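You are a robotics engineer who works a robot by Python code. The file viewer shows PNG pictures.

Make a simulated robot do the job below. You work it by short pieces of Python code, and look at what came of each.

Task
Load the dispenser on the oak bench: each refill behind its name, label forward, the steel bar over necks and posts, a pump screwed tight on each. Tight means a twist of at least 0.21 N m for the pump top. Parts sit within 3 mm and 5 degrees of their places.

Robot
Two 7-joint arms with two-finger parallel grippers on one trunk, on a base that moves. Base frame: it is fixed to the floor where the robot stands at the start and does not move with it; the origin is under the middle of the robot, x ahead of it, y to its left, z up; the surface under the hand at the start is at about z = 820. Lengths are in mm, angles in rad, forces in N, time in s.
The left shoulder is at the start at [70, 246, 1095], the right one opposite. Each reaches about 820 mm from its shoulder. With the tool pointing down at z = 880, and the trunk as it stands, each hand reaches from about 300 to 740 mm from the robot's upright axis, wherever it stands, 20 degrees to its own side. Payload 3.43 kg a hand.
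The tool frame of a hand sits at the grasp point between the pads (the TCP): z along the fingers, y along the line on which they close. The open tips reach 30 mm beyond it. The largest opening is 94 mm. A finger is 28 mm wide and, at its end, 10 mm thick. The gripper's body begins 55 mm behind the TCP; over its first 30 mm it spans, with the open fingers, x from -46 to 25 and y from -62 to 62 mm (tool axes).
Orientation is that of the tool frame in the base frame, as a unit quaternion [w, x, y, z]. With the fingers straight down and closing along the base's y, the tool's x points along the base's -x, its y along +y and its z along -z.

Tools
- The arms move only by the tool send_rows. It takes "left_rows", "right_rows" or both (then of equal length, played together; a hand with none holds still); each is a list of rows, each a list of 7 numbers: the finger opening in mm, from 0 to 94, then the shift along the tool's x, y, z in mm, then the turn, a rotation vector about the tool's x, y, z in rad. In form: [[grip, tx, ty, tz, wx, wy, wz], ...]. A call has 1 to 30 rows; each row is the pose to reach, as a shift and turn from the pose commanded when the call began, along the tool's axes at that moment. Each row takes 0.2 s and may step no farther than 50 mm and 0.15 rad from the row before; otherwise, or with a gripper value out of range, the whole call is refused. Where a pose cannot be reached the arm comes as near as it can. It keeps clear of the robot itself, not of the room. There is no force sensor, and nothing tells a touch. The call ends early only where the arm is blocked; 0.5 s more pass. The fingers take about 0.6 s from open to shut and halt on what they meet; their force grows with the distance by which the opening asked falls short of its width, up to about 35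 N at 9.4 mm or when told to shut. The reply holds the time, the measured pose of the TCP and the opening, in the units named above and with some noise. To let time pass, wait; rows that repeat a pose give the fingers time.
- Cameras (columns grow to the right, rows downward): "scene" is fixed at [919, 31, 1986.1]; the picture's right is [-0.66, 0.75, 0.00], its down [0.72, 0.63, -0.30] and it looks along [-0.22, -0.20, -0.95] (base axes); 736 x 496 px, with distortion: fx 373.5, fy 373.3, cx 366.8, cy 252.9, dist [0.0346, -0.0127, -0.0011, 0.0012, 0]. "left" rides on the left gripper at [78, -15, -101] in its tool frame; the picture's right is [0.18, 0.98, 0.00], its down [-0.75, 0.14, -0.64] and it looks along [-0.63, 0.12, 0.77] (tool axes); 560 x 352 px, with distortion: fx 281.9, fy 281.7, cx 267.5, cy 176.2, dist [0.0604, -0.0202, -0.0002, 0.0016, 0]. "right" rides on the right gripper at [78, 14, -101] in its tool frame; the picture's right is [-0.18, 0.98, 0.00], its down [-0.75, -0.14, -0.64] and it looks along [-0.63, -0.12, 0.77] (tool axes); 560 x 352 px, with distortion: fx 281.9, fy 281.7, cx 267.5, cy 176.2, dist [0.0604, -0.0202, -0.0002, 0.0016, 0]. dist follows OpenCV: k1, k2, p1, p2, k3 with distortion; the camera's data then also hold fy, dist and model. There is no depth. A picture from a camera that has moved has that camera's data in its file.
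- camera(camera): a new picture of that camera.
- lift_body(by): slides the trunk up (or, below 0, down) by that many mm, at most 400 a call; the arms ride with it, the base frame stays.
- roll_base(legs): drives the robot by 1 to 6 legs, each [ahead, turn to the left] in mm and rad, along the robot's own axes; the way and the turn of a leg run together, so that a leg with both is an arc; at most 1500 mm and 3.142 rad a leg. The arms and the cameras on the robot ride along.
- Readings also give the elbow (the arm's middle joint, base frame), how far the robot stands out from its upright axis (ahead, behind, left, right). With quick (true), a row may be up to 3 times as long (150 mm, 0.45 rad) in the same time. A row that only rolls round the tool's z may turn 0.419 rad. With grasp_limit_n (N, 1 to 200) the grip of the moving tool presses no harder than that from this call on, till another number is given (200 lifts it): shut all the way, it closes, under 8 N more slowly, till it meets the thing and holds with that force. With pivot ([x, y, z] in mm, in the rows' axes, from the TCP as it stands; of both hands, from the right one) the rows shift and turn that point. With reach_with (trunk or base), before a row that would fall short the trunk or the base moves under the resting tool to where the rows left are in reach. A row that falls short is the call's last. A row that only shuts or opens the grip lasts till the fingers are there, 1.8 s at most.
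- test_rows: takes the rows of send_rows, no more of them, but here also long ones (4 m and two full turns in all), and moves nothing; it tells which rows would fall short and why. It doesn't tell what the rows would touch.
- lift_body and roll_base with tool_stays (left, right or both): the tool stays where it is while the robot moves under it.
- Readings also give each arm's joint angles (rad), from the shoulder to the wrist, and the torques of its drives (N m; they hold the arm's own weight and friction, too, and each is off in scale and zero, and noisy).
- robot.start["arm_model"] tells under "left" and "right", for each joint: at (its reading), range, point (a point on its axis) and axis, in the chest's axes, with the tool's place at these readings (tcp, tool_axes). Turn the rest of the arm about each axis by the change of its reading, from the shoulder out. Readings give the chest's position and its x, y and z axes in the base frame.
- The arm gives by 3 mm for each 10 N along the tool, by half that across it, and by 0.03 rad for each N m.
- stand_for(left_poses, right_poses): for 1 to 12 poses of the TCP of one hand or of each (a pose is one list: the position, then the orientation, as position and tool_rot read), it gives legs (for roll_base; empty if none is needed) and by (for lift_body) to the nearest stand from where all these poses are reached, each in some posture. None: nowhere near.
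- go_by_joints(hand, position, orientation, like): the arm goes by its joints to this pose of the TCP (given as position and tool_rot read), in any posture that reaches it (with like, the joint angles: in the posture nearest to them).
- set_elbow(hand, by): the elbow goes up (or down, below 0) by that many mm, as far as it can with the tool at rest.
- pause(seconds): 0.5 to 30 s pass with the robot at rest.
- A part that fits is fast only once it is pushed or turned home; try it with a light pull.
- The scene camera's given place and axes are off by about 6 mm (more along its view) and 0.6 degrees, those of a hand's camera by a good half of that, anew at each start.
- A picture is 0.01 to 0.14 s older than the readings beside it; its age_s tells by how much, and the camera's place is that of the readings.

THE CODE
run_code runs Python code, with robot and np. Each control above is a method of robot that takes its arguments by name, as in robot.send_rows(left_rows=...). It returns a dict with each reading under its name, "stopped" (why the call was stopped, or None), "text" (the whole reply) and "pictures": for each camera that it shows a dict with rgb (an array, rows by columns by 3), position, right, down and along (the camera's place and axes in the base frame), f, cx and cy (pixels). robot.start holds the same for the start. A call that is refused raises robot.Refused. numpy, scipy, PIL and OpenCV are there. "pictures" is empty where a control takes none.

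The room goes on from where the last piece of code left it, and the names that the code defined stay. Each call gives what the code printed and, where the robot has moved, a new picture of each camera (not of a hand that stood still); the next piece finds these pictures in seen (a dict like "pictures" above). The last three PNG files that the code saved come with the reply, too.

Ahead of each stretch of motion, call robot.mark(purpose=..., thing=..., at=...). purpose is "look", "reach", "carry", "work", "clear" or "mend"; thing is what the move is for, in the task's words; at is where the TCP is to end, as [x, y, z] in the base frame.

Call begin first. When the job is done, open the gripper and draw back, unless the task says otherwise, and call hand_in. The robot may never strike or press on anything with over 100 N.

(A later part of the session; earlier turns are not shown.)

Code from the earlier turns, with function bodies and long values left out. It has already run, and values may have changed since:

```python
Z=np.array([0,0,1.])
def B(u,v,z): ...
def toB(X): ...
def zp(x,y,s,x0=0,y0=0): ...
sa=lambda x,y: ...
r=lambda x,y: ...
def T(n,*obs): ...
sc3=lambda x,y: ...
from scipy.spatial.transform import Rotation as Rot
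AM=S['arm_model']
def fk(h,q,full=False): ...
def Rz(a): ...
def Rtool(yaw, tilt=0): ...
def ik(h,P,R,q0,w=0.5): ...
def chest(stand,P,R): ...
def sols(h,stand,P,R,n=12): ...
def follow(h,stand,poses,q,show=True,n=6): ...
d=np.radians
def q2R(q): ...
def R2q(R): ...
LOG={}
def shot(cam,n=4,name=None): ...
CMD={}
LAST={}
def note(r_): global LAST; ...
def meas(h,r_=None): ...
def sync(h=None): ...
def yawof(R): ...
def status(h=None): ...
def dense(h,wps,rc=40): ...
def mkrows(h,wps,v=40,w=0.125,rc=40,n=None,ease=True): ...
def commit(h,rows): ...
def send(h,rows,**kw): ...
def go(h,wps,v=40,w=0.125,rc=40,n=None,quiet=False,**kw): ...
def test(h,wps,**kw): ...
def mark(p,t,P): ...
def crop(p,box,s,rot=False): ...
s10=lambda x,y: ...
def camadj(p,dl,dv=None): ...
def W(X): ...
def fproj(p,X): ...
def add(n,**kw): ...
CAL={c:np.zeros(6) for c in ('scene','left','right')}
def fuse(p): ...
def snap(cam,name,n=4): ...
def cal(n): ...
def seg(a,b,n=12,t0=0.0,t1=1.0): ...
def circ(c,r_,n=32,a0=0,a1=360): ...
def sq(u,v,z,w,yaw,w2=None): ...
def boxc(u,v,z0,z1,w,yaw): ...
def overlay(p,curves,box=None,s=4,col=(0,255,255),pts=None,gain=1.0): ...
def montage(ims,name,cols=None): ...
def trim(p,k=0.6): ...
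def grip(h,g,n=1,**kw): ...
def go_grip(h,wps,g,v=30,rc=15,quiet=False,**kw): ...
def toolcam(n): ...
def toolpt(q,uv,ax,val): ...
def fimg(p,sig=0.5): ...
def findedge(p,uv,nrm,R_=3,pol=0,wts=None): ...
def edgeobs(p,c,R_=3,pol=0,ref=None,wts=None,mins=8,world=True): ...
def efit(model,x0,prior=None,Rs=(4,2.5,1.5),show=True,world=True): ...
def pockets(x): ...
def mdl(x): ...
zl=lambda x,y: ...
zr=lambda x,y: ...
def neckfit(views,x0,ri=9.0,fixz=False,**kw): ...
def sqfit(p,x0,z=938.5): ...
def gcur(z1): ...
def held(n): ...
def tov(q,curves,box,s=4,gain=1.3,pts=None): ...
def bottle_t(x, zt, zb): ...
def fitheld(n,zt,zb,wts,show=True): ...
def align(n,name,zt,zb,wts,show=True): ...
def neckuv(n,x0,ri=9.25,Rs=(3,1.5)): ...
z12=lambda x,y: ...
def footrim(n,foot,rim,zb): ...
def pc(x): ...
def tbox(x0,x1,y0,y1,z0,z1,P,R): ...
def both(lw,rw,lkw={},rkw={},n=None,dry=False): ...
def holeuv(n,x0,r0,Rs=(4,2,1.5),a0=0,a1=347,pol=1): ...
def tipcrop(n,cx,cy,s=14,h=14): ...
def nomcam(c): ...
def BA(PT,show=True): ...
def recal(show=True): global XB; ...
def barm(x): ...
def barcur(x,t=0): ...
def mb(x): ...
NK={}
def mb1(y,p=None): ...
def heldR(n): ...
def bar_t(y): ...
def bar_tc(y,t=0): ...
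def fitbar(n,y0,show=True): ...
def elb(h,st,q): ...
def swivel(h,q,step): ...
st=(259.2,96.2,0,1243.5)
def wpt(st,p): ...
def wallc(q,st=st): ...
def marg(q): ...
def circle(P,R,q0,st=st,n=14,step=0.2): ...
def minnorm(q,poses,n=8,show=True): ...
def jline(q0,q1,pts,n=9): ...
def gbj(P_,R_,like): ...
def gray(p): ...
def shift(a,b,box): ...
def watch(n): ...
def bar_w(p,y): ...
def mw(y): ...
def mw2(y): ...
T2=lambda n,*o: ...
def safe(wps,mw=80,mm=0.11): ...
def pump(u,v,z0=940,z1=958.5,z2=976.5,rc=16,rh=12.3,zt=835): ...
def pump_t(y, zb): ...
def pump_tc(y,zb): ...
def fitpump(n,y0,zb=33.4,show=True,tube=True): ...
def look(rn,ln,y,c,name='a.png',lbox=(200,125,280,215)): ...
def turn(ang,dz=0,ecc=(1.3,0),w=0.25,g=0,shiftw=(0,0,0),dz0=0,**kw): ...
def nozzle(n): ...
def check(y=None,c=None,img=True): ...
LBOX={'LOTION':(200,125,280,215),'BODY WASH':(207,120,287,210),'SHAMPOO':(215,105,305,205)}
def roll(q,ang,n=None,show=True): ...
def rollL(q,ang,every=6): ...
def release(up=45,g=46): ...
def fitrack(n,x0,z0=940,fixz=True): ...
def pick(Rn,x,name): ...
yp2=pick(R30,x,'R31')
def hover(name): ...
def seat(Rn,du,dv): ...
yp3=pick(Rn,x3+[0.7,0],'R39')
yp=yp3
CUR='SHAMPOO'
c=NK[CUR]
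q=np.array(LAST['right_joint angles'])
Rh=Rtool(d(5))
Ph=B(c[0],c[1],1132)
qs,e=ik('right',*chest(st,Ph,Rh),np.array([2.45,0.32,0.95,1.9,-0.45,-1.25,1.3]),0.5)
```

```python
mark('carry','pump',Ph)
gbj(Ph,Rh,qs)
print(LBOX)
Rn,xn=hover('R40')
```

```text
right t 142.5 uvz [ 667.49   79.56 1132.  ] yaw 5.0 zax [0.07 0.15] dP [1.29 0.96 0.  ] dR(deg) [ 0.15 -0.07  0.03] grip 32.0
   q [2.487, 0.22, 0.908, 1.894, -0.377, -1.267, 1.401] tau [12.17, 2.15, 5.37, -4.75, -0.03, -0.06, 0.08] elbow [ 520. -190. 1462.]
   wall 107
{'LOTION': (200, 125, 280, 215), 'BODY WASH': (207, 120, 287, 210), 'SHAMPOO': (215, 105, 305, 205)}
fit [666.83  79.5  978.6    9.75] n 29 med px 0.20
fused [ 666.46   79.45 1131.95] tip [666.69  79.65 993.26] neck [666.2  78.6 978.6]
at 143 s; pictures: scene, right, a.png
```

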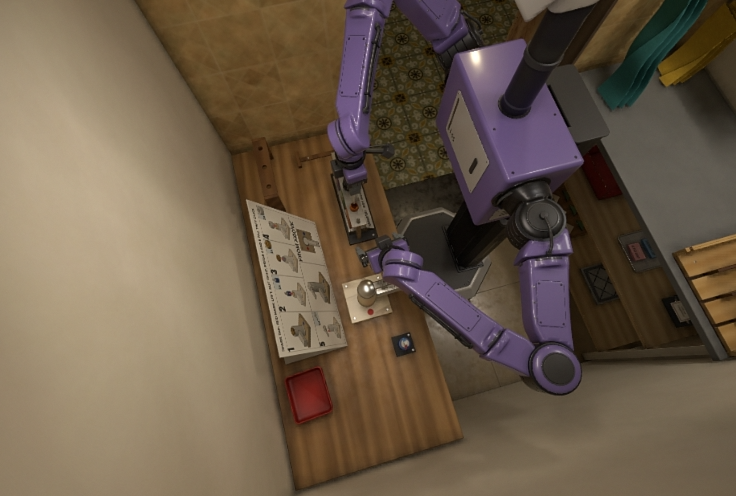

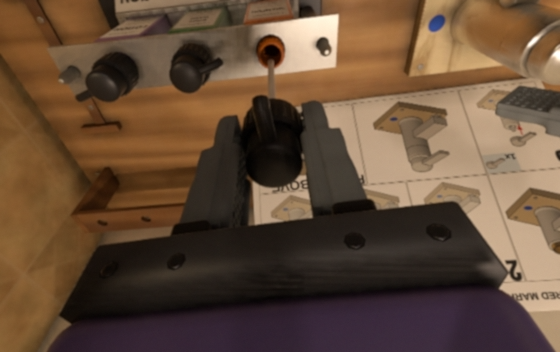

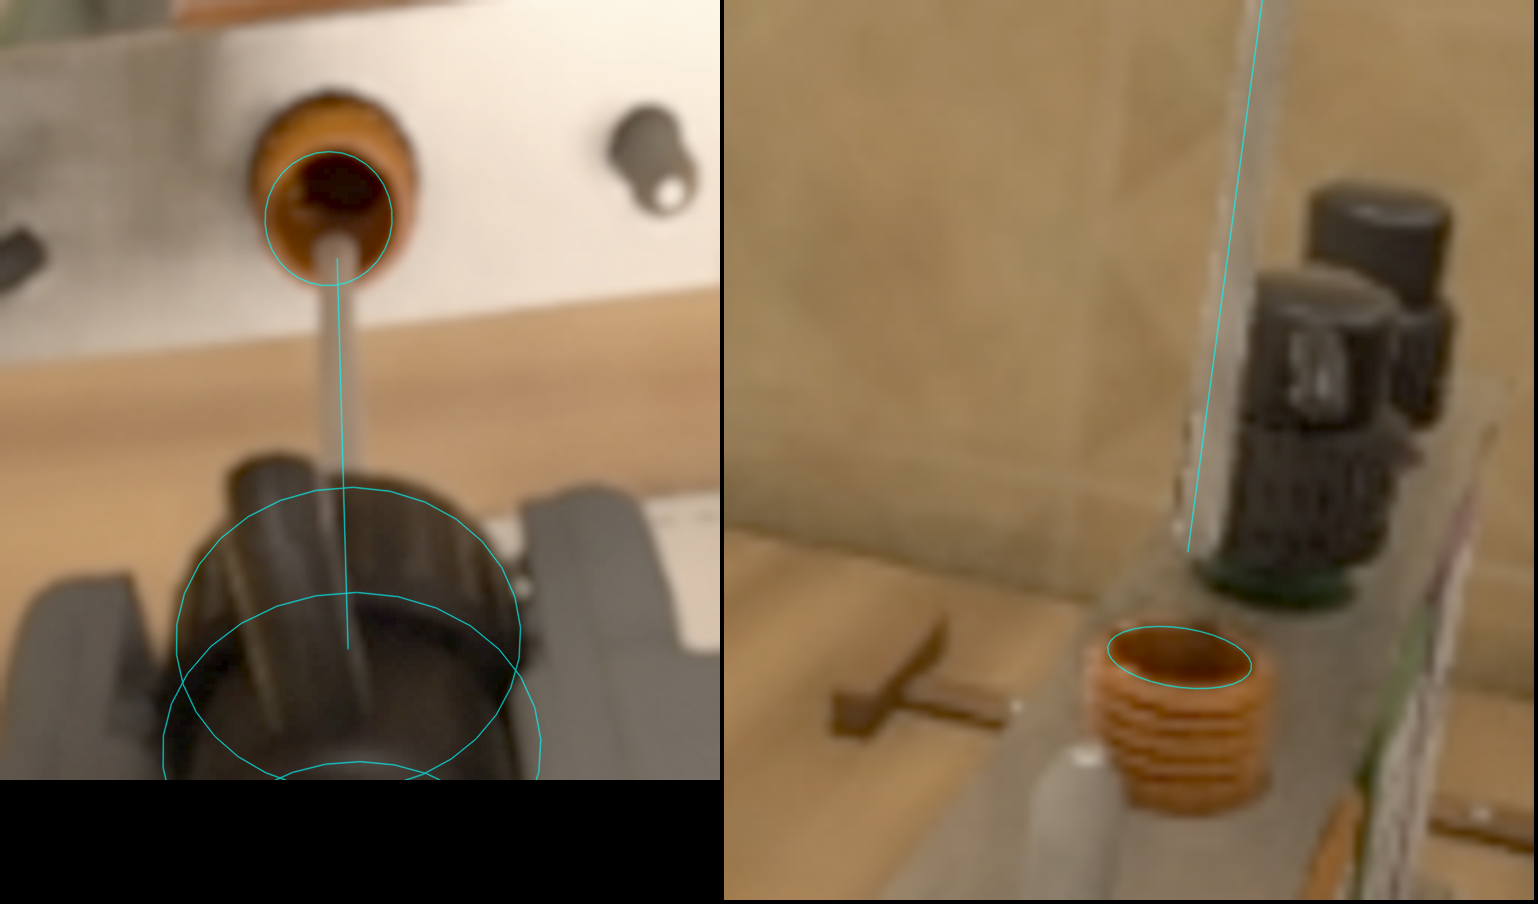

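```python
names=[k for k in LOG if k.startswith('R') and 'TP' in LOG[k]]
yp1=globals().get('yp1');print(yp1,yp2)
for k in names[-26:]:
    p=LOG[k];u=toB(p['TP'])
    if u[0]<700:
        y=yp1 if u[1]<-40 and yp1 is not None else (yp2 if u[1]<50 else yp3)
        foot=toB(p['TP']+pump_t(y,y[4])(0)@p['TR'].T)
        print(k,np.round(u,2),'yaw %.0f'%np.degrees(yawof(p['TR'])),'foot',np.round(foot,2),'G',p['G'])
```

```text
None [-2.31 -0.05  0.25  0.24 32.99  2.69]
R11 [ 668.15   11.98 1003.42] yaw -89 foot [668.17   9.76 970.42] G 43.6
R12 [666.45  10.41 987.19] yaw -89 foot [666.44   7.92 954.2 ] G 61.5
R16 [ 667.61  -60.19 1128.84] yaw -162 foot [ 665.44  -60.81 1095.84] G 32.1
R17 [ 668.7   -61.32 1018.04] yaw -162 foot [666.49 -62.04 985.05] G 32.1
R18 [ 665.08  -61.3  1012.33] yaw -162 foot [663.13 -61.95 979.32] G 32.1
R19 [ 667.15  -60.78 1008.97] yaw -162 foot [664.95 -61.4  975.98] G 32.1
R20 [ 666.76  -60.52 1005.94] yaw -162 foot [664.64 -61.18 972.94] G 32.1
R21 [ 666.83  -60.47 1005.83] yaw -162 foot [664.71 -61.15 972.83] G 32.1
R22 [ 668.64  -58.08 1005.22] yaw 108 foot [667.98 -55.88 972.23] G 32.4
Rrel1 [ 668.33  -58.49 1050.53] yaw 108 foot [ 667.72  -56.24 1017.54] G 46.3
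R32 [ 664.41    9.83 1127.9 ] yaw 10 foot [ 666.79   10.17 1094.91] G 32.0
R33 [ 664.16    8.85 1016.37] yaw 10 foot [666.51   9.19 983.38] G 32.0
R34 [ 665.95    9.65 1011.83] yaw 10 foot [668.35   9.9  978.84] G 32.0
R35 [ 665.95    9.65 1011.83] yaw 10 foot [668.35   9.9  978.84] G 32.0
R36 [ 663.72   10.45 1006.6 ] yaw 10 foot [666.05  10.76 973.61] G 32.0
R37 [ 666.67   13.1  1005.27] yaw -75 foot [667.24  10.66 972.29] G 32.4
R40 [ 666.46   79.45 1131.95] yaw 5 foot [ 666.44   79.43 1098.26] G 32.0
at 143 s; pictures: none, as the robot has not moved
```

```python
tg=np.array([666.6,79.4]);zb=yp[4]
P1=B(tg[0],tg[1],983+zb);P2=B(tg[0],tg[1],975+zb)
safe([(P2,None)],mm=0.17)
mark('carry','pump',P2)
rows=mkrows('right',[(P1,None)],v=22)
R_=CMD['right'][1];P0=CMD['right'][0]
for z in (980,977.5,975): rows.append([0]+[float(x) for x in R_.T@(B(tg[0],tg[1],z+zb)-P0)]+[0,0,0])
print(np.round(np.array(rows)[:,:4],1))
send('right',rows)
Rn=check();print('foot',Rn['TP'][2]-yp[4])
```

```text
plan: end [ 2.28  0.09  0.78  1.91 -0.66 -0.94  1.41] margin 0.49 wall 110
[[  0.   -0.    0.1  11.2]
 [  0.   -0.1   0.2  31.6]
 [  0.   -0.2   0.3  52. ]
 [  0.   -0.3   0.5  72.5]
 [  0.   -0.4   0.6  92.9]
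 [  0.   -0.4   0.7 108.2]
 [  0.   -0.5   0.8 115.3]
 [  0.   -0.5   0.8 118.3]
 [  0.   -0.5   0.8 120.8]
 [  0.   -0.5   0.8 123.3]]
right t 144.9 uvz [ 666.27   79.95 1012.5 ] yaw 5.0 zax [ 0.29 -0.14] dP [-0.33  0.55  3.81] dR(deg) [-0.14 -0.29  0.03] grip 32.0
   q [2.286, 0.086, 0.777, 1.908, -0.654, -0.951, 1.412] tau [9.64, 1.11, 3.07, -2.07, 0.13, 0.27, 0.07] elbow [ 561. -155. 1418.]
R38 fused [ 666.95   80.34 1012.54] cmd [ 666.6    79.4  1008.69] tau7 0.07 wall 143
collar foot [667.08  80.19 978.85] neck [666.2  78.6 978.6]
foot 978.8490467686173
at 145 s; pictures: scene, right, a.png
```

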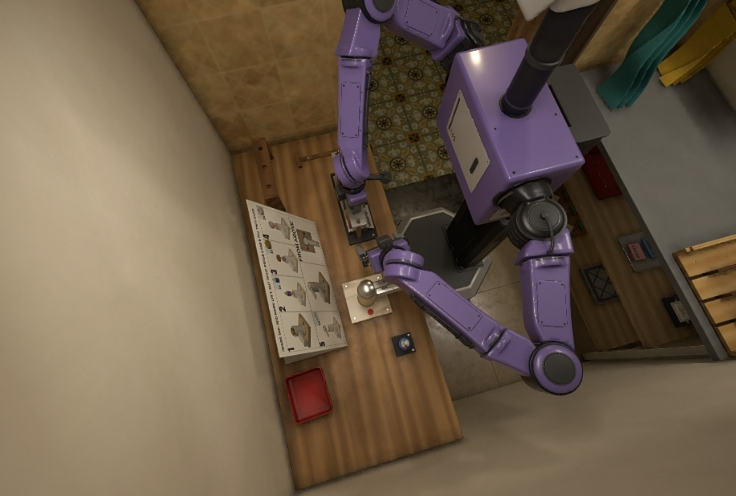

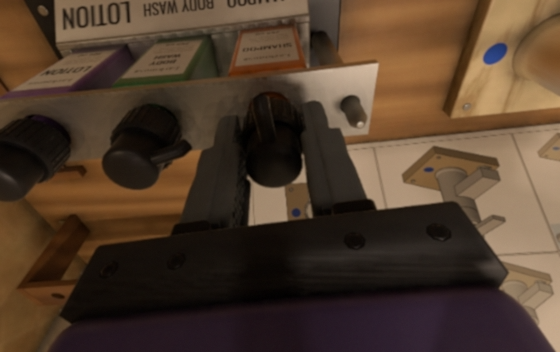

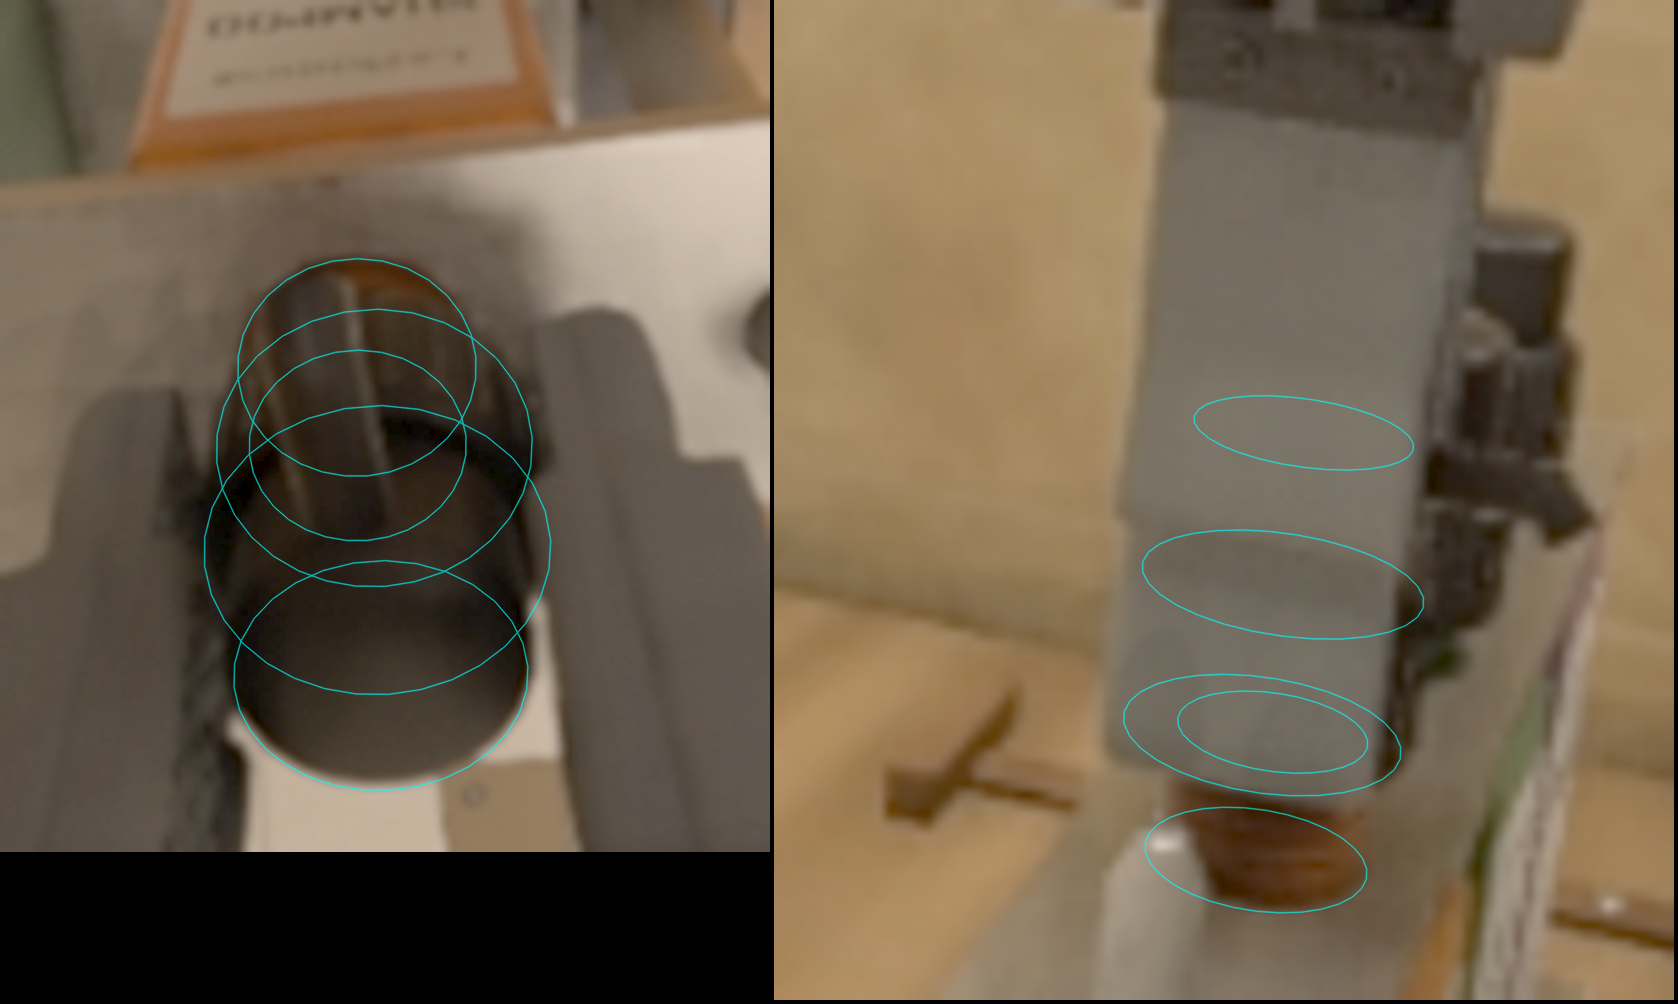

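```python
R_=CMD['right'][1]
steps=[(-0.1,-0.3,2.8),(-0.3,-0.7,2.8),(-0.3,-0.8,1.5),(-0.3,-0.8,0)]
rows=[[0]+[float(x) for x in R_.T@B(*s)]+[0,0,0] for s in steps]
mark('mend','pump',CMD['right'][0]+B(*steps[-1]))
send('right',rows)
Rn=check();print('foot',Rn['TP'][2]-yp[4])
```

```text
right t 146.1 uvz [ 666.98   79.23 1008.5 ] yaw 5.0 zax [-0.04  0.11] dP [ 0.68  0.63 -0.19] dR(deg) [0.11 0.04 0.03] grip 32.0
   q [2.283, 0.087, 0.77, 1.915, -0.661, -0.937, 1.408] tau [13.12, 2.93, 5.06, -3.4, -0.11, -0.03, 0.06] elbow [ 560. -156. 1417.]
R39 fused [ 666.14   79.01 1008.37] cmd [ 666.3    78.6  1008.69] tau7 0.06 wall 142
collar foot [666.15  78.98 974.68] neck [666.2  78.6 978.6]
foot 974.6835178096711
at 146 s; pictures: scene, right, a.png
```

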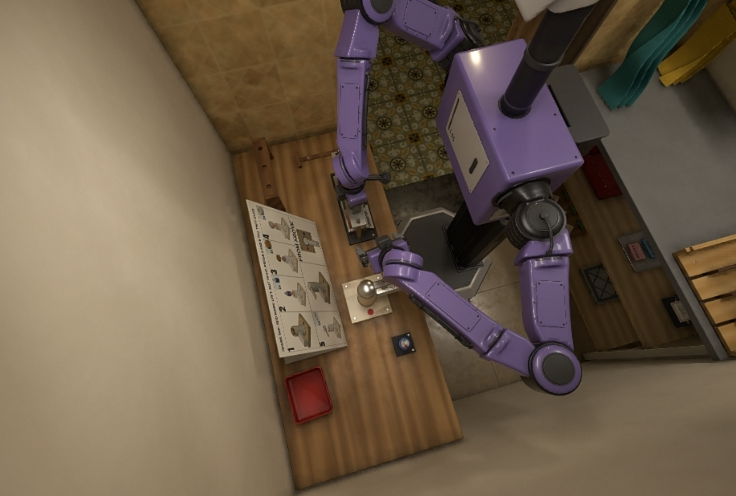

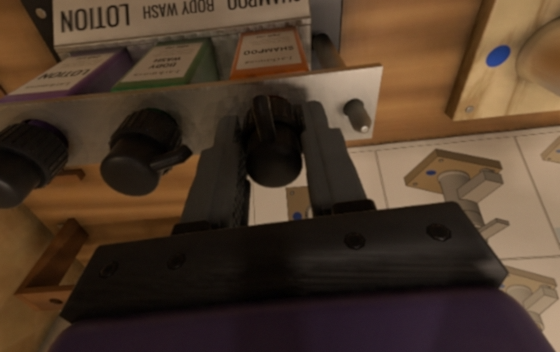

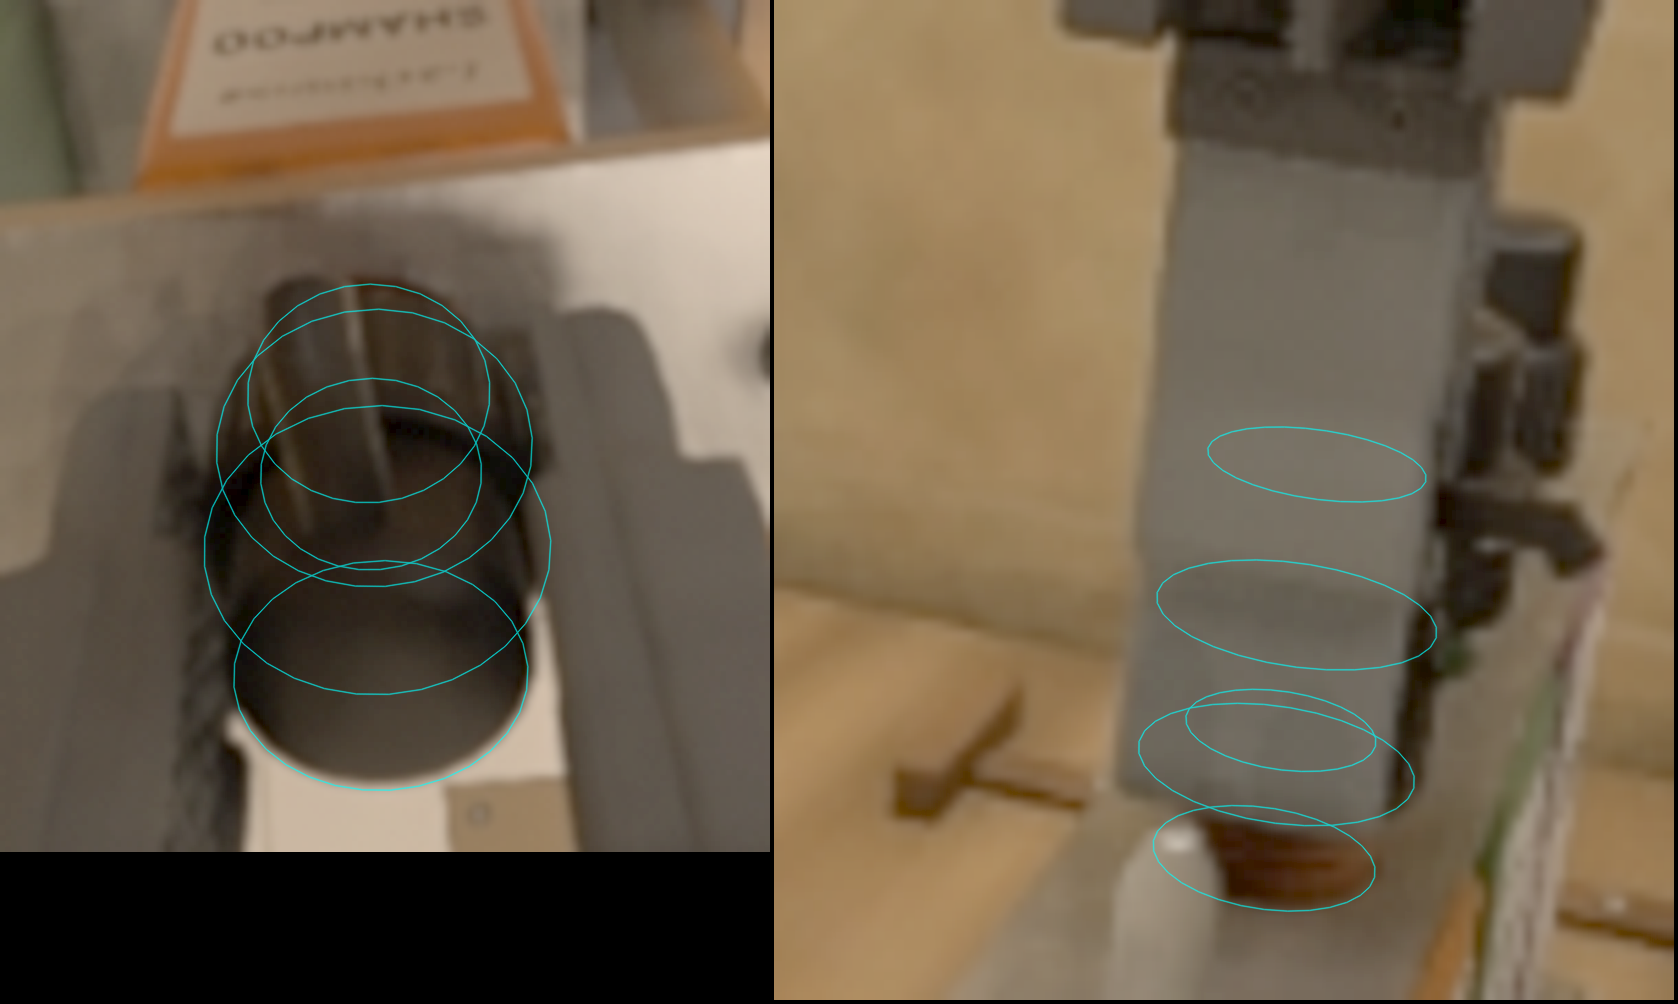

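```python
q=np.array(LAST['right_joint angles']);qq=roll(q,85);print(marg(qq))
pa=camadj(LOG['R40'],CAL['right']);pb=camadj(LOG['R39'],CAL['right'])
def noz(c,ang,z0,r=31): 
    e=np.array([np.cos(d(ang)),np.sin(d(ang)),0]);c=np.array([c[0],c[1],z0])
    return np.array([c+12*e+[0,0,29],c+r*e+[0,0,27]])
cur=pump(666.6,10.3,972.2,990.7,1008.7,zt=972)+[noz((666.6,10.3),a,972.2) for a in (100,110,120)]
montage([overlay(pa,cur,(160,30,250,110),8,gain=1.8),overlay(pb,cur,(90,95,250,205),6,gain=1.8)],'a.png')
```

```text
28 [ 2.36 -0.    0.7   1.92 -0.52 -0.84  1.77] [ 548. -130. 1434.] wall 165 err 0.0
  57 [ 2.44 -0.1   0.63  1.92 -0.35 -0.77  2.11] [ 533. -104. 1446.] wall 188 err 0.0
  85 [ 2.5  -0.19  0.58  1.92 -0.16 -0.72  2.44] [ 517.  -79. 1454.] wall 209 err 0.0
[0.46 0.21 1.99 0.6  2.7  2.14]
at 146 s; pictures: a.png
```

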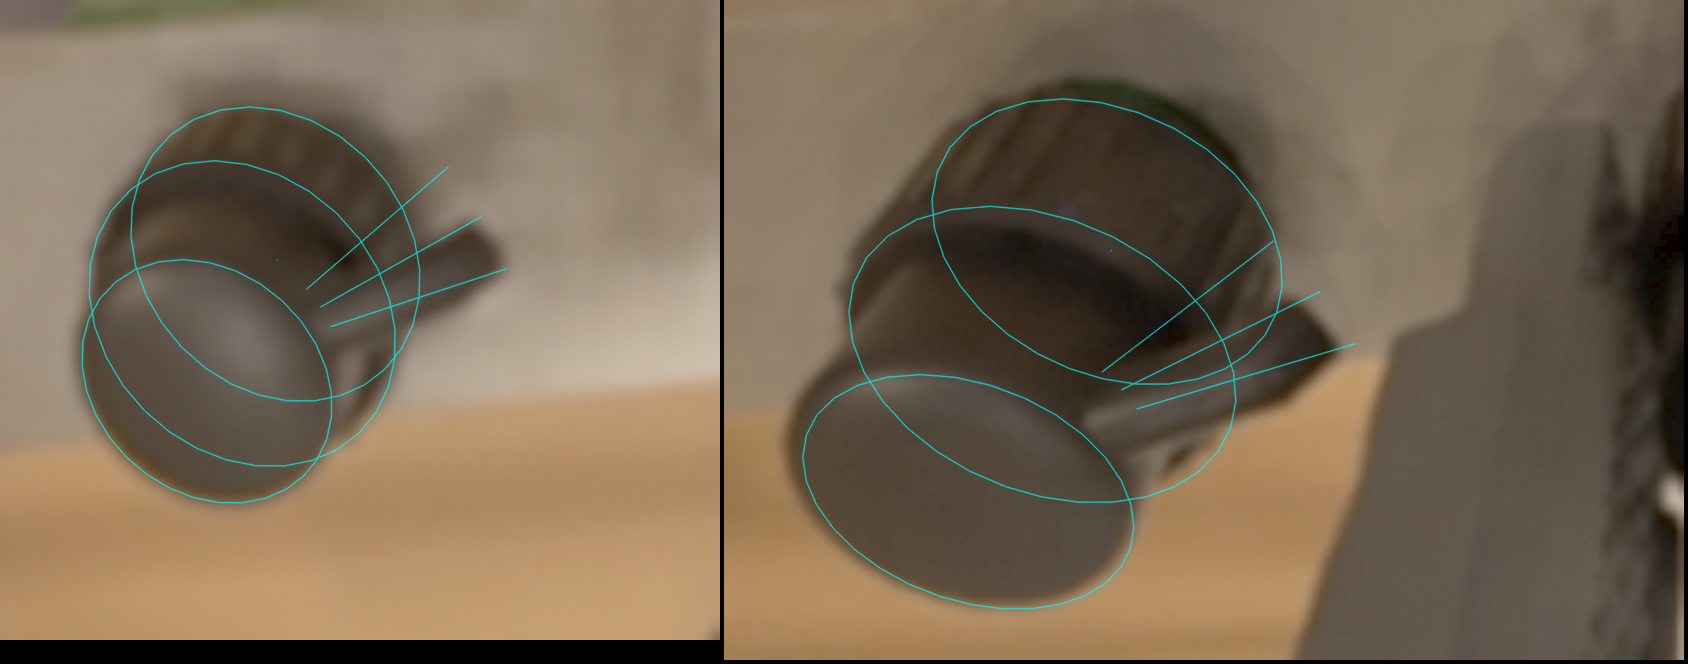

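```python
mark('work','pump',CMD['right'][0]-5.2*Z)
turn(85,dz=0.8,dz0=4.4,ecc=(0.1,0),grasp_limit_n=16)
Rn=check();print('foot',Rn['TP'][2]-yp[4])
```

```text
right t 148.0 uvz [ 666.17   78.46 1005.6 ] yaw -80.1 zax [0. 0.] dP [-0.04 -0.03  2.11] dR(deg) [ 0.   0.  -0.1] grip 32.1
   q [2.492, -0.188, 0.572, 1.913, -0.169, -0.712, 2.445] tau [10.77, 3.3, 1.38, -3.71, -0.06, 0.42, 0.09] elbow [ 524.  -82. 1456.]
R40 fused [ 665.9    79.46 1005.01] cmd [ 666.22   78.49 1003.49] tau7 0.09 wall 208
collar foot [665.81  79.59 971.33] neck [666.2  78.6 978.6]
foot 971.3265187687431
at 148 s; pictures: scene, right, a.png
```

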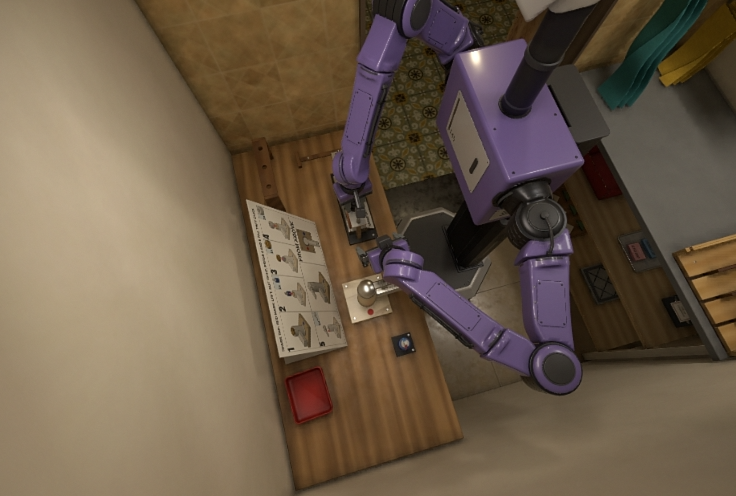

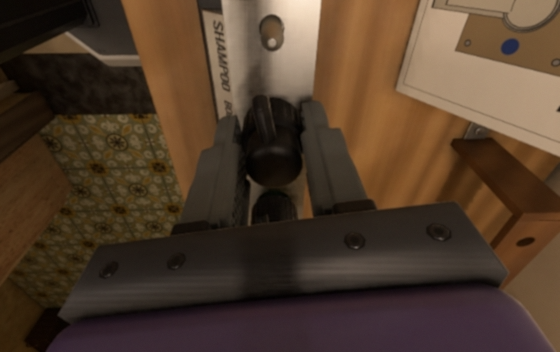

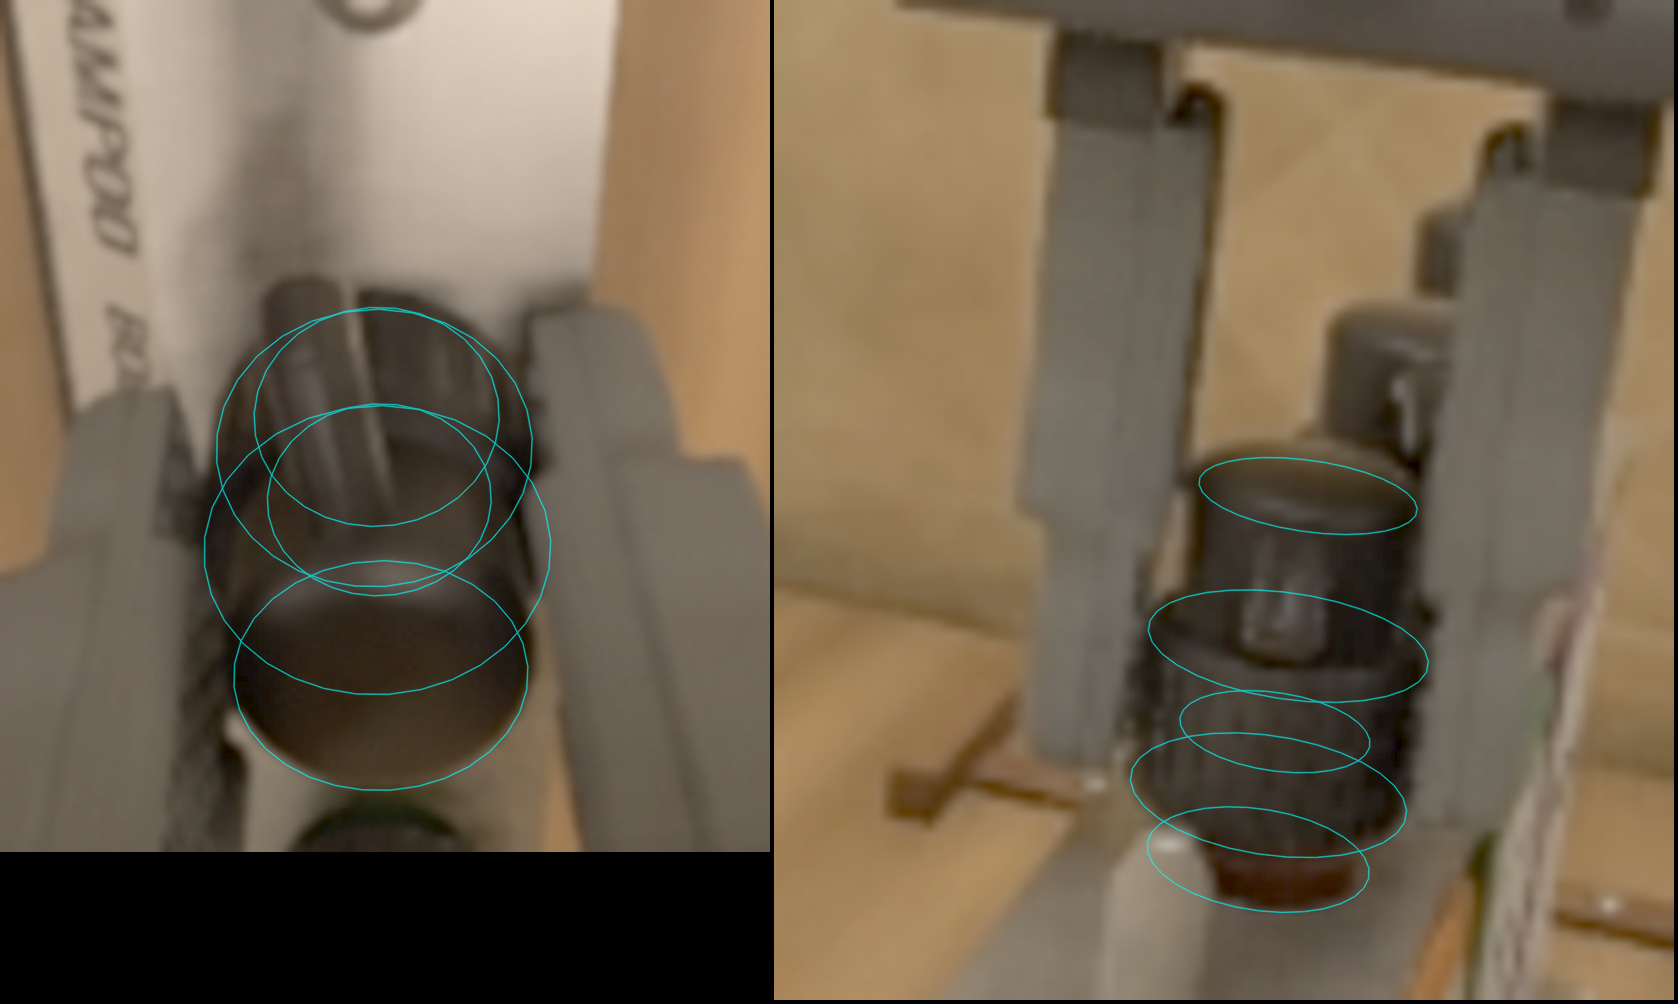

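```python
print(st)
q=np.array(LAST['right_joint angles'])
P=CMD['right'][0];tgt=np.array([P[0],P[1],Rn['TP'][2]+45])
q1=minnorm(q,[(tgt,CMD['right'][1])])
for uvz,yw in [((490,-170,1070),45),((480,-190,1060),45),((500,-200,1070),50)]:
  for g in ([2.4,0.2,0.3,2.2,-0.5,-0.6,0.2],[2.3,0.5,0.2,2.2,-0.8,-0.8,0.2]):
    qq,e=ik('right',*chest(st,B(*uvz),Rtool(d(yw))),np.array(g),0.5);print(uvz,qq,'%.2f'%e,'wall %.0f'%wallc(qq),marg(qq),np.round(elb('right',st,qq)))
```

```text
(259.2, 96.2, 0, 1243.5)
minnorm end [ 2.59 -0.13  0.62  1.92 -0.12 -0.84  2.46] [ 500.  -96. 1473.] least margin 0.22 wall 201
(490, -170, 1070) [ 2.92  1.37  0.27  2.46 -0.7  -1.84  0.72] 88.19 wall 33 [0.05 1.19 2.3  0.05 2.16 1.02] [ 371. -432. 1300.]
(490, -170, 1070) [ 2.92  1.37  0.27  2.46 -0.7  -1.85  0.72] 88.19 wall 33 [0.05 1.19 2.3  0.05 2.16 1.02] [ 371. -432. 1300.]
(480, -190, 1060) [ 2.92 -0.2  -0.31  2.46  0.61 -0.85 -1.17] 93.79 wall 79 [0.05 0.2  2.26 0.05 2.25 2.01] [ 420. -101. 1515.]
(480, -190, 1060) [ 2.92  1.86  0.31  2.46 -0.58 -2.47  1.02] 93.68 wall 28 [0.05 0.7  2.26 0.05 2.28 0.39] [ 340. -430. 1165.]
(500, -200, 1070) [ 2.92  1.89  0.37  2.46 -0.52 -2.55  0.98] 74.65 wall 27 [0.05 0.68 2.19 0.05 2.35 0.31] [ 338. -429. 1160.]
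(500, -200, 1070) [ 2.92  1.89  0.37  2.46 -0.52 -2.55  0.98] 74.65 wall 27 [0.05 0.68 2.19 0.05 2.35 0.31] [ 338. -429. 1160.]
at 148 s; pictures: none, as the robot has not moved
```

```python
Pk=B(850,-150,1130);Rk=Rtool(d(-20))
qk,e=ik('right',*chest(st,Pk,Rk),np.array([2.3,0.05,0.1,1.25,0.25,-1.3,0.7]),0.5);print(qk,e,wallc(qk),marg(qk))
jline(q1,qk,[(0,0,30),(0,62,-55),(100,14,-80)],n=9)
print(np.array(AM['left']['range']))
ptsR=np.array([wpt(st,p) for p in fk('right',qk,True)[2]]);print(np.round(ptsR))
for nm,g in (('SHAMPOO',[1.84,0.25,1.18,1.82,1.35,1.42,2.65]),('BODY WASH',[1.73,0.05,1.28,1.6,1.25,1.55,2.6]),('LOTION',[1.62,-0.17,1.38,1.32,1.16,1.66,2.55])):
    c=NK[nm];ql,e=ik('left',*chest(st,B(c[0],c[1],1004),Rtool(d(283))),np.array(g),0.5);print(nm,ql,e)
    ptsL=np.array([wpt(st,p) for p in fk('left',ql,True)[2]])
    A=np.r_[seg(ptsL[3],ptsL[5],15),seg(ptsL[5],np.array([c[0],c[1],1060]),10)];Bq=np.r_[seg(ptsR[1],ptsR[3],15),seg(ptsR[3],ptsR[5],15),seg(ptsR[5],toB(Pk),8)]
    print(' arm-arm',np.min(np.linalg.norm(A[:,None]-Bq[None],axis=2)))
    rollL(ql,390,every=6)
```

```text
[ 2.44  0.06  0.06  1.34  0.27 -1.3   0.77] 0.0002834528368475588 132.2963318358563 [0.53 0.46 2.5  1.17 2.6  1.56]
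[ 666.   78. 1050.] yaw -80 tilt [0. 0.] wall 201 [array([ 666.,   78., 1020.]), array([ 727.,   89., 1105.]), array([ 663.,  179., 1130.])]
[ 698.   60. 1060.] yaw -73 tilt [0. 0.] wall 193 [array([ 698.,   60., 1030.]), array([ 757.,   78., 1115.]), array([ 682.,  159., 1140.])]
[ 728.   37. 1069.] yaw -66 tilt [0.  0.1] wall 184 [array([ 728.,   37., 1039.]), array([ 785.,   62., 1124.]), array([ 700.,  134., 1150.])]
[ 755.   11. 1079.] yaw -59 tilt [-0.   0.1] wall 176 [array([ 755.,   12., 1049.]), array([ 808.,   43., 1134.]), array([ 716.,  104., 1159.])]
[ 780.  -17. 1089.] yaw -52 tilt [-0.1  0.2] wall 167 [array([ 780.,  -17., 1059.]), array([ 829.,   21., 1144.]), array([ 729.,   70., 1169.])]
[ 802.  -48. 1099.] yaw -44 tilt [-0.1  0.2] wall 158 [array([ 802.,  -48., 1069.]), array([ 845.,   -3., 1154.]), array([ 740.,   31., 1179.])]
[ 821.  -81. 1109.] yaw -36 tilt [-0.1  0.2] wall 150 [array([ 821.,  -80., 1079.]), array([ 858.,  -31., 1164.]), array([ 749.,  -10., 1190.])]
[ 837. -115. 1119.] yaw -28 tilt [-0.1  0.2] wall 141 [array([ 837., -115., 1089.]), array([ 867.,  -60., 1174.]), array([ 756.,  -55., 1200.])]
[ 850. -150. 1130.] yaw -20 tilt [-0.  0.] wall 132 [array([ 850., -150., 1100.]), array([ 871.,  -92., 1185.]), array([ 761., -103., 1210.])]
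[[-1.15  2.97]
 [-0.4   2.57]
 [-2.57  2.57]
 [ 0.03  2.51]
 [-2.86  2.86]
 [-2.86  2.86]
 [-3.    3.  ]]
[[ 329.  -81. 1244.]
 [ 329. -150. 1244.]
 [ 385. -155. 1310.]
 [ 539. -165. 1445.]
 [ 647. -161. 1423.]
 [ 850. -150. 1320.]
 [ 850. -150. 1265.]]
SHAMPOO [1.83 0.26 1.19 1.82 1.34 1.44 2.87] 0.00032955889019042824
 arm-arm 293.3869862777236
  60 [1.87 0.24 1.15 1.82 1.4  1.39 1.83] [ 607.  385. 1318.] err 0.0
 120 [1.91 0.23 1.12 1.82 1.44 1.35 0.79] [ 605.  381. 1326.] err 0.0
 180 [ 1.93  0.21  1.1   1.82  1.47  1.32 -0.25] [ 604.  378. 1332.] err 0.0
 240 [ 1.95  0.2   1.08  1.82  1.5   1.3  -1.3 ] [ 603.  376. 1337.] err 0.0
 300 [ 1.96  0.2   1.07  1.82  1.52  1.29 -2.35] [ 602.  374. 1340.] err 0.0
 360 [ 2.18  0.07  0.88  2.01  1.57  0.9  -2.95] [ 577.  339. 1395.] err 61.2
 390 [ 2.48 -0.24  0.64  2.16  1.57  0.27 -2.95] [ 518.  257. 1448.] err 105.1
BODY WASH [1.71 0.06 1.31 1.61 1.24 1.57 2.85] 0.00037287762984291564
 arm-arm 243.1916462116716
  60 [1.76 0.05 1.26 1.61 1.32 1.5  1.82] [ 616.  327. 1290.] err 0.0
 120 [1.8  0.03 1.22 1.61 1.39 1.45 0.78] [ 614.  324. 1300.] err 0.0
 180 [ 1.83  0.02  1.19  1.61  1.43  1.42 -0.26] [ 612.  320. 1308.] err 0.0
 240 [ 1.86  0.01  1.17  1.61  1.47  1.39 -1.31] [ 610.  318. 1314.] err 0.0
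 300 [ 1.87  0.    1.15  1.61  1.5   1.37 -2.35] [ 609.  316. 1319.] err 0.0
 360 [ 2.09 -0.07  0.99  1.84  1.57  1.   -2.95] [ 586.  299. 1372.] err 64.4
 390 [ 2.39 -0.28  0.77  2.02  1.57  0.43 -2.95] [ 532.  243. 1427.] err 116.7
LOTION [ 1.6  -0.17  1.39  1.33  1.14  1.68  2.77] 0.0003411096624144228
 arm-arm 202.6536569610221
  60 [ 1.66 -0.18  1.34  1.32  1.24  1.61  1.75] [ 608.  262. 1262.] err 0.0
 120 [ 1.71 -0.19  1.29  1.32  1.32  1.56  0.71] [ 606.  259. 1274.] err 0.0
 180 [ 1.74 -0.2   1.26  1.32  1.38  1.52 -0.33] [ 605.  257. 1282.] err 0.0
 240 [ 1.77 -0.21  1.23  1.32  1.43  1.49 -1.37] [ 603.  255. 1289.] err 0.0
 300 [ 1.79 -0.22  1.21  1.33  1.47  1.47 -2.41] [ 602.  253. 1293.] err 0.0
 360 [ 2.02 -0.22  1.06  1.64  1.57  1.06 -2.95] [ 585.  254. 1350.] err 73.6
 390 [ 2.29 -0.35  0.87  1.86  1.56  0.54 -2.95] [ 540.  222. 1404.] err 131.0
at 148 s; pictures: none, as the robot has not moved
```

```python
release()
mark('clear','pump',Pk)
gbj(Pk,Rk,qk)
Ln=snap('left','LL41');pw=watch('LL41')
cur=[]
for nm,z0 in (('SHAMPOO',971.5),('BODY WASH',972.2),('LOTION',971.9)):
    c=NK[nm];cur+=pump(c[0],c[1],z0,z0+18.5,z0+36.5,zt=z0)
montage([overlay(pw,cur,(205,105,305,215),9,gain=1.7).rotate(180),crop(pw,(205,105,305,215),9,True)],'a.png')
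```

```text
plan: end [ 2.59 -0.13  0.62  1.92 -0.12 -0.84  2.46] margin 0.22 wall 201
right t 150.0 uvz [ 664.43   79.47 1050.5 ] yaw -80.1 zax [0.15 0.06] dP [-1.78  0.98  0.49] dR(deg) [ 0.06 -0.15 -0.1 ] grip 46.2
   q [2.588, -0.124, 0.62, 1.93, -0.122, -0.831, 2.475] tau [10.69, 4.14, 1.81, -4.89, -0.06, -0.07, 0.04] elbow [ 501.  -97. 1474.]
right t 152.3 uvz [ 850.33 -150.38 1129.2 ] yaw -19.8 zax [-0.14  0.21] dP [ 0.33 -0.38 -0.8 ] dR(deg) [0.21 0.14 0.18] grip 46.2
   q [2.438, 0.077, 0.082, 1.34, 0.244, -1.304, 0.782] tau [15.28, -0.36, 0.81, -6.2, -0.17, -0.06, 0.07] elbow [ 541. -171. 1446.]
   wall 127
at 152 s; pictures: scene, right, a.png
```

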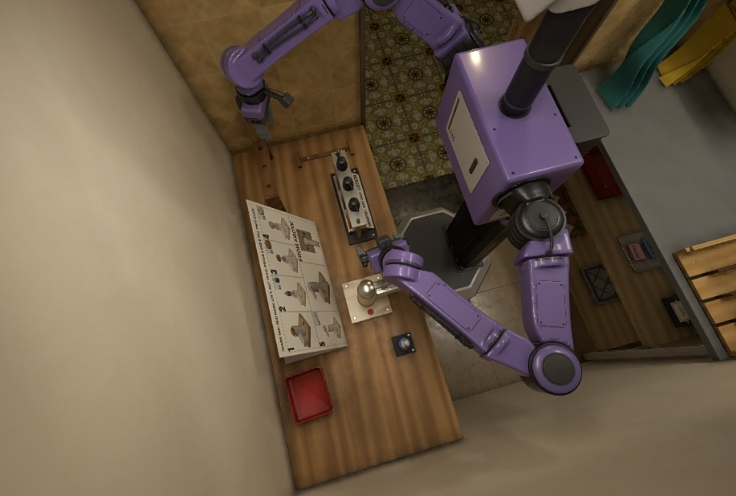

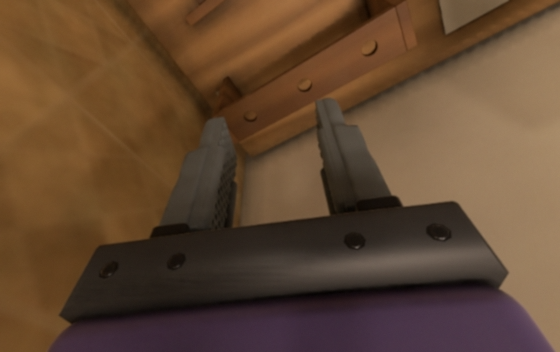

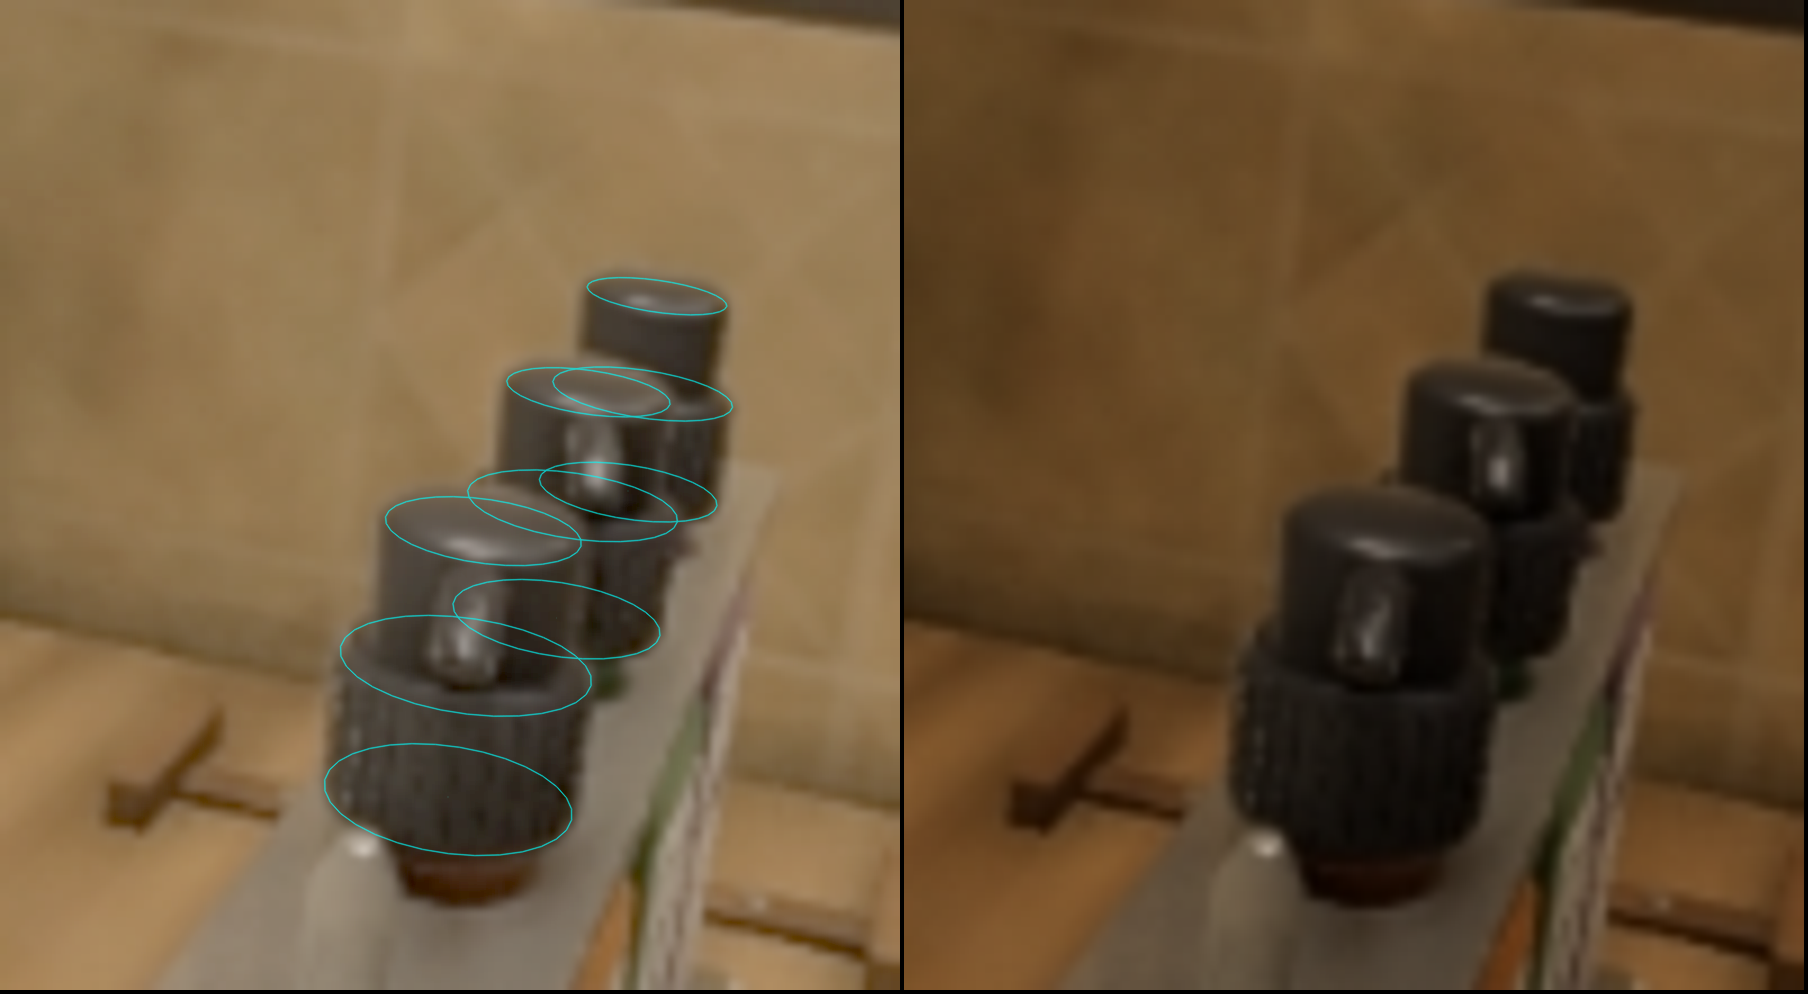

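```python
def follow(h,q,poses,n=8,show=True):
    rg=np.array(AM[h]['range']);p0,r0=fk(h,q);mm=9
    for P_,R_ in poses:
        p,r_=chest(st,P_,R_);rv=Rot.from_matrix(r_@r0.T).as_rotvec()
        for s in np.linspace(0,1,n+1)[1:]:
            q,e=ik(h,p0+(p-p0)*s,Rot.from_rotvec(rv*s).as_matrix()@r0,q,1.0);mm=min(mm,np.minimum(q-rg[:,0],rg[:,1]-q).min())
        p0,r0=p,r_
    if show: print('end',q,np.round(elb(h,st,q)),'least margin %.2f err %.1f'%(mm,e))
    return q
ql=np.array(LAST['left_joint angles']);c=NK['SHAMPOO']
Pa=B(c[0],79.0,1048);Ra=Rtool(d(280))
qa=follow('left',ql,[(Pa,Ra)]);qb=follow('left',qa,[(B(c[0],79,1004.5),Ra)]);rollL(qb,320)
test('left',[(Pa,Ra,46)])
```

```text
end [1.71 0.33 1.43 1.84 1.14 1.73 2.71] [ 611.  408. 1279.] least margin 0.17 err 0.0
end [1.63 0.32 1.38 1.82 1.09 1.66 2.74] [ 613.  405. 1256.] least margin 0.26 err 0.0
  60 [1.72 0.3  1.29 1.82 1.19 1.56 1.73] [ 612.  400. 1278.] err 0.0
 120 [1.79 0.28 1.23 1.82 1.28 1.49 0.71] [ 611.  394. 1296.] err 0.0
 180 [ 1.84  0.26  1.18  1.82  1.35  1.42 -0.32] [ 609.  389. 1309.] err 0.0
 240 [ 1.88  0.24  1.14  1.82  1.41  1.38 -1.36] [ 607.  385. 1320.] err 0.0
 300 [ 1.91  0.22  1.11  1.82  1.45  1.34 -2.4 ] [ 605.  381. 1328.] err 0.0
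 320 [ 1.92  0.22  1.11  1.82  1.46  1.33 -2.75] [ 604.  380. 1330.] err 0.0
7 rows: every row is in reach
at 152 s; pictures: scene
```

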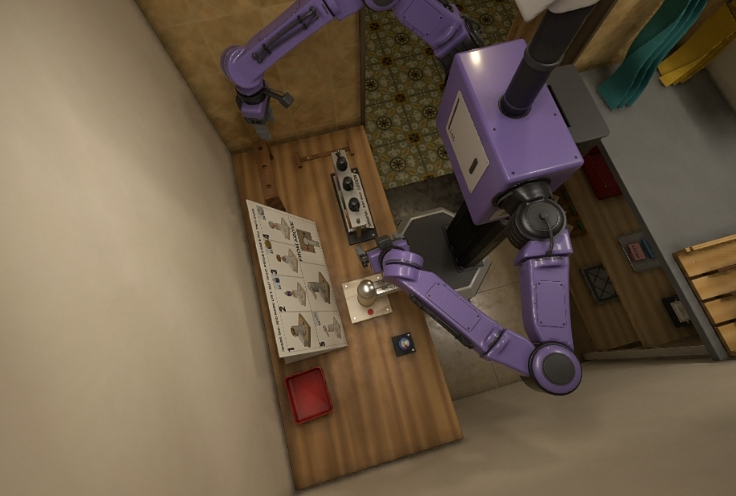

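```python
Ra=Rtool(d(283));Pa=B(666.0,79.0,1048)
mark('reach','pump',Pa)
go('left',[(Pa,Ra,46)],v=32,w=0.11)
Ln=snap('left','T1');print(toB(Ln['TP']))
x,p=fitrack('T1',[666.2,78.6],z0=971.5)
overlay(p,pump(x[0],x[1],971.5,990,1008,zt=971)+[noz(x,98,971.5)],(190,30,340,200),5,gain=1.8).save('a.png')
```

```text
left t 154.4 uvz [ 665.23   78.8  1047.3 ] yaw -77.3 zax [ 0.32 -0.13] dP [-0.77 -0.2  -0.7 ] dR(deg) [-0.13 -0.32 -0.3 ] grip 45.9
   q [1.703, 0.33, 1.429, 1.841, 1.131, 1.735, 2.756] tau [14.25, 1.49, 8.03, -1.67, 0.08, -0.03, -0.05] elbow [ 609.  407. 1278.]
[ 665.59   79.96 1047.76]
fit [667.26  77.68] n 18 med px 0.08
at 154 s; pictures: scene, left, a.png
```

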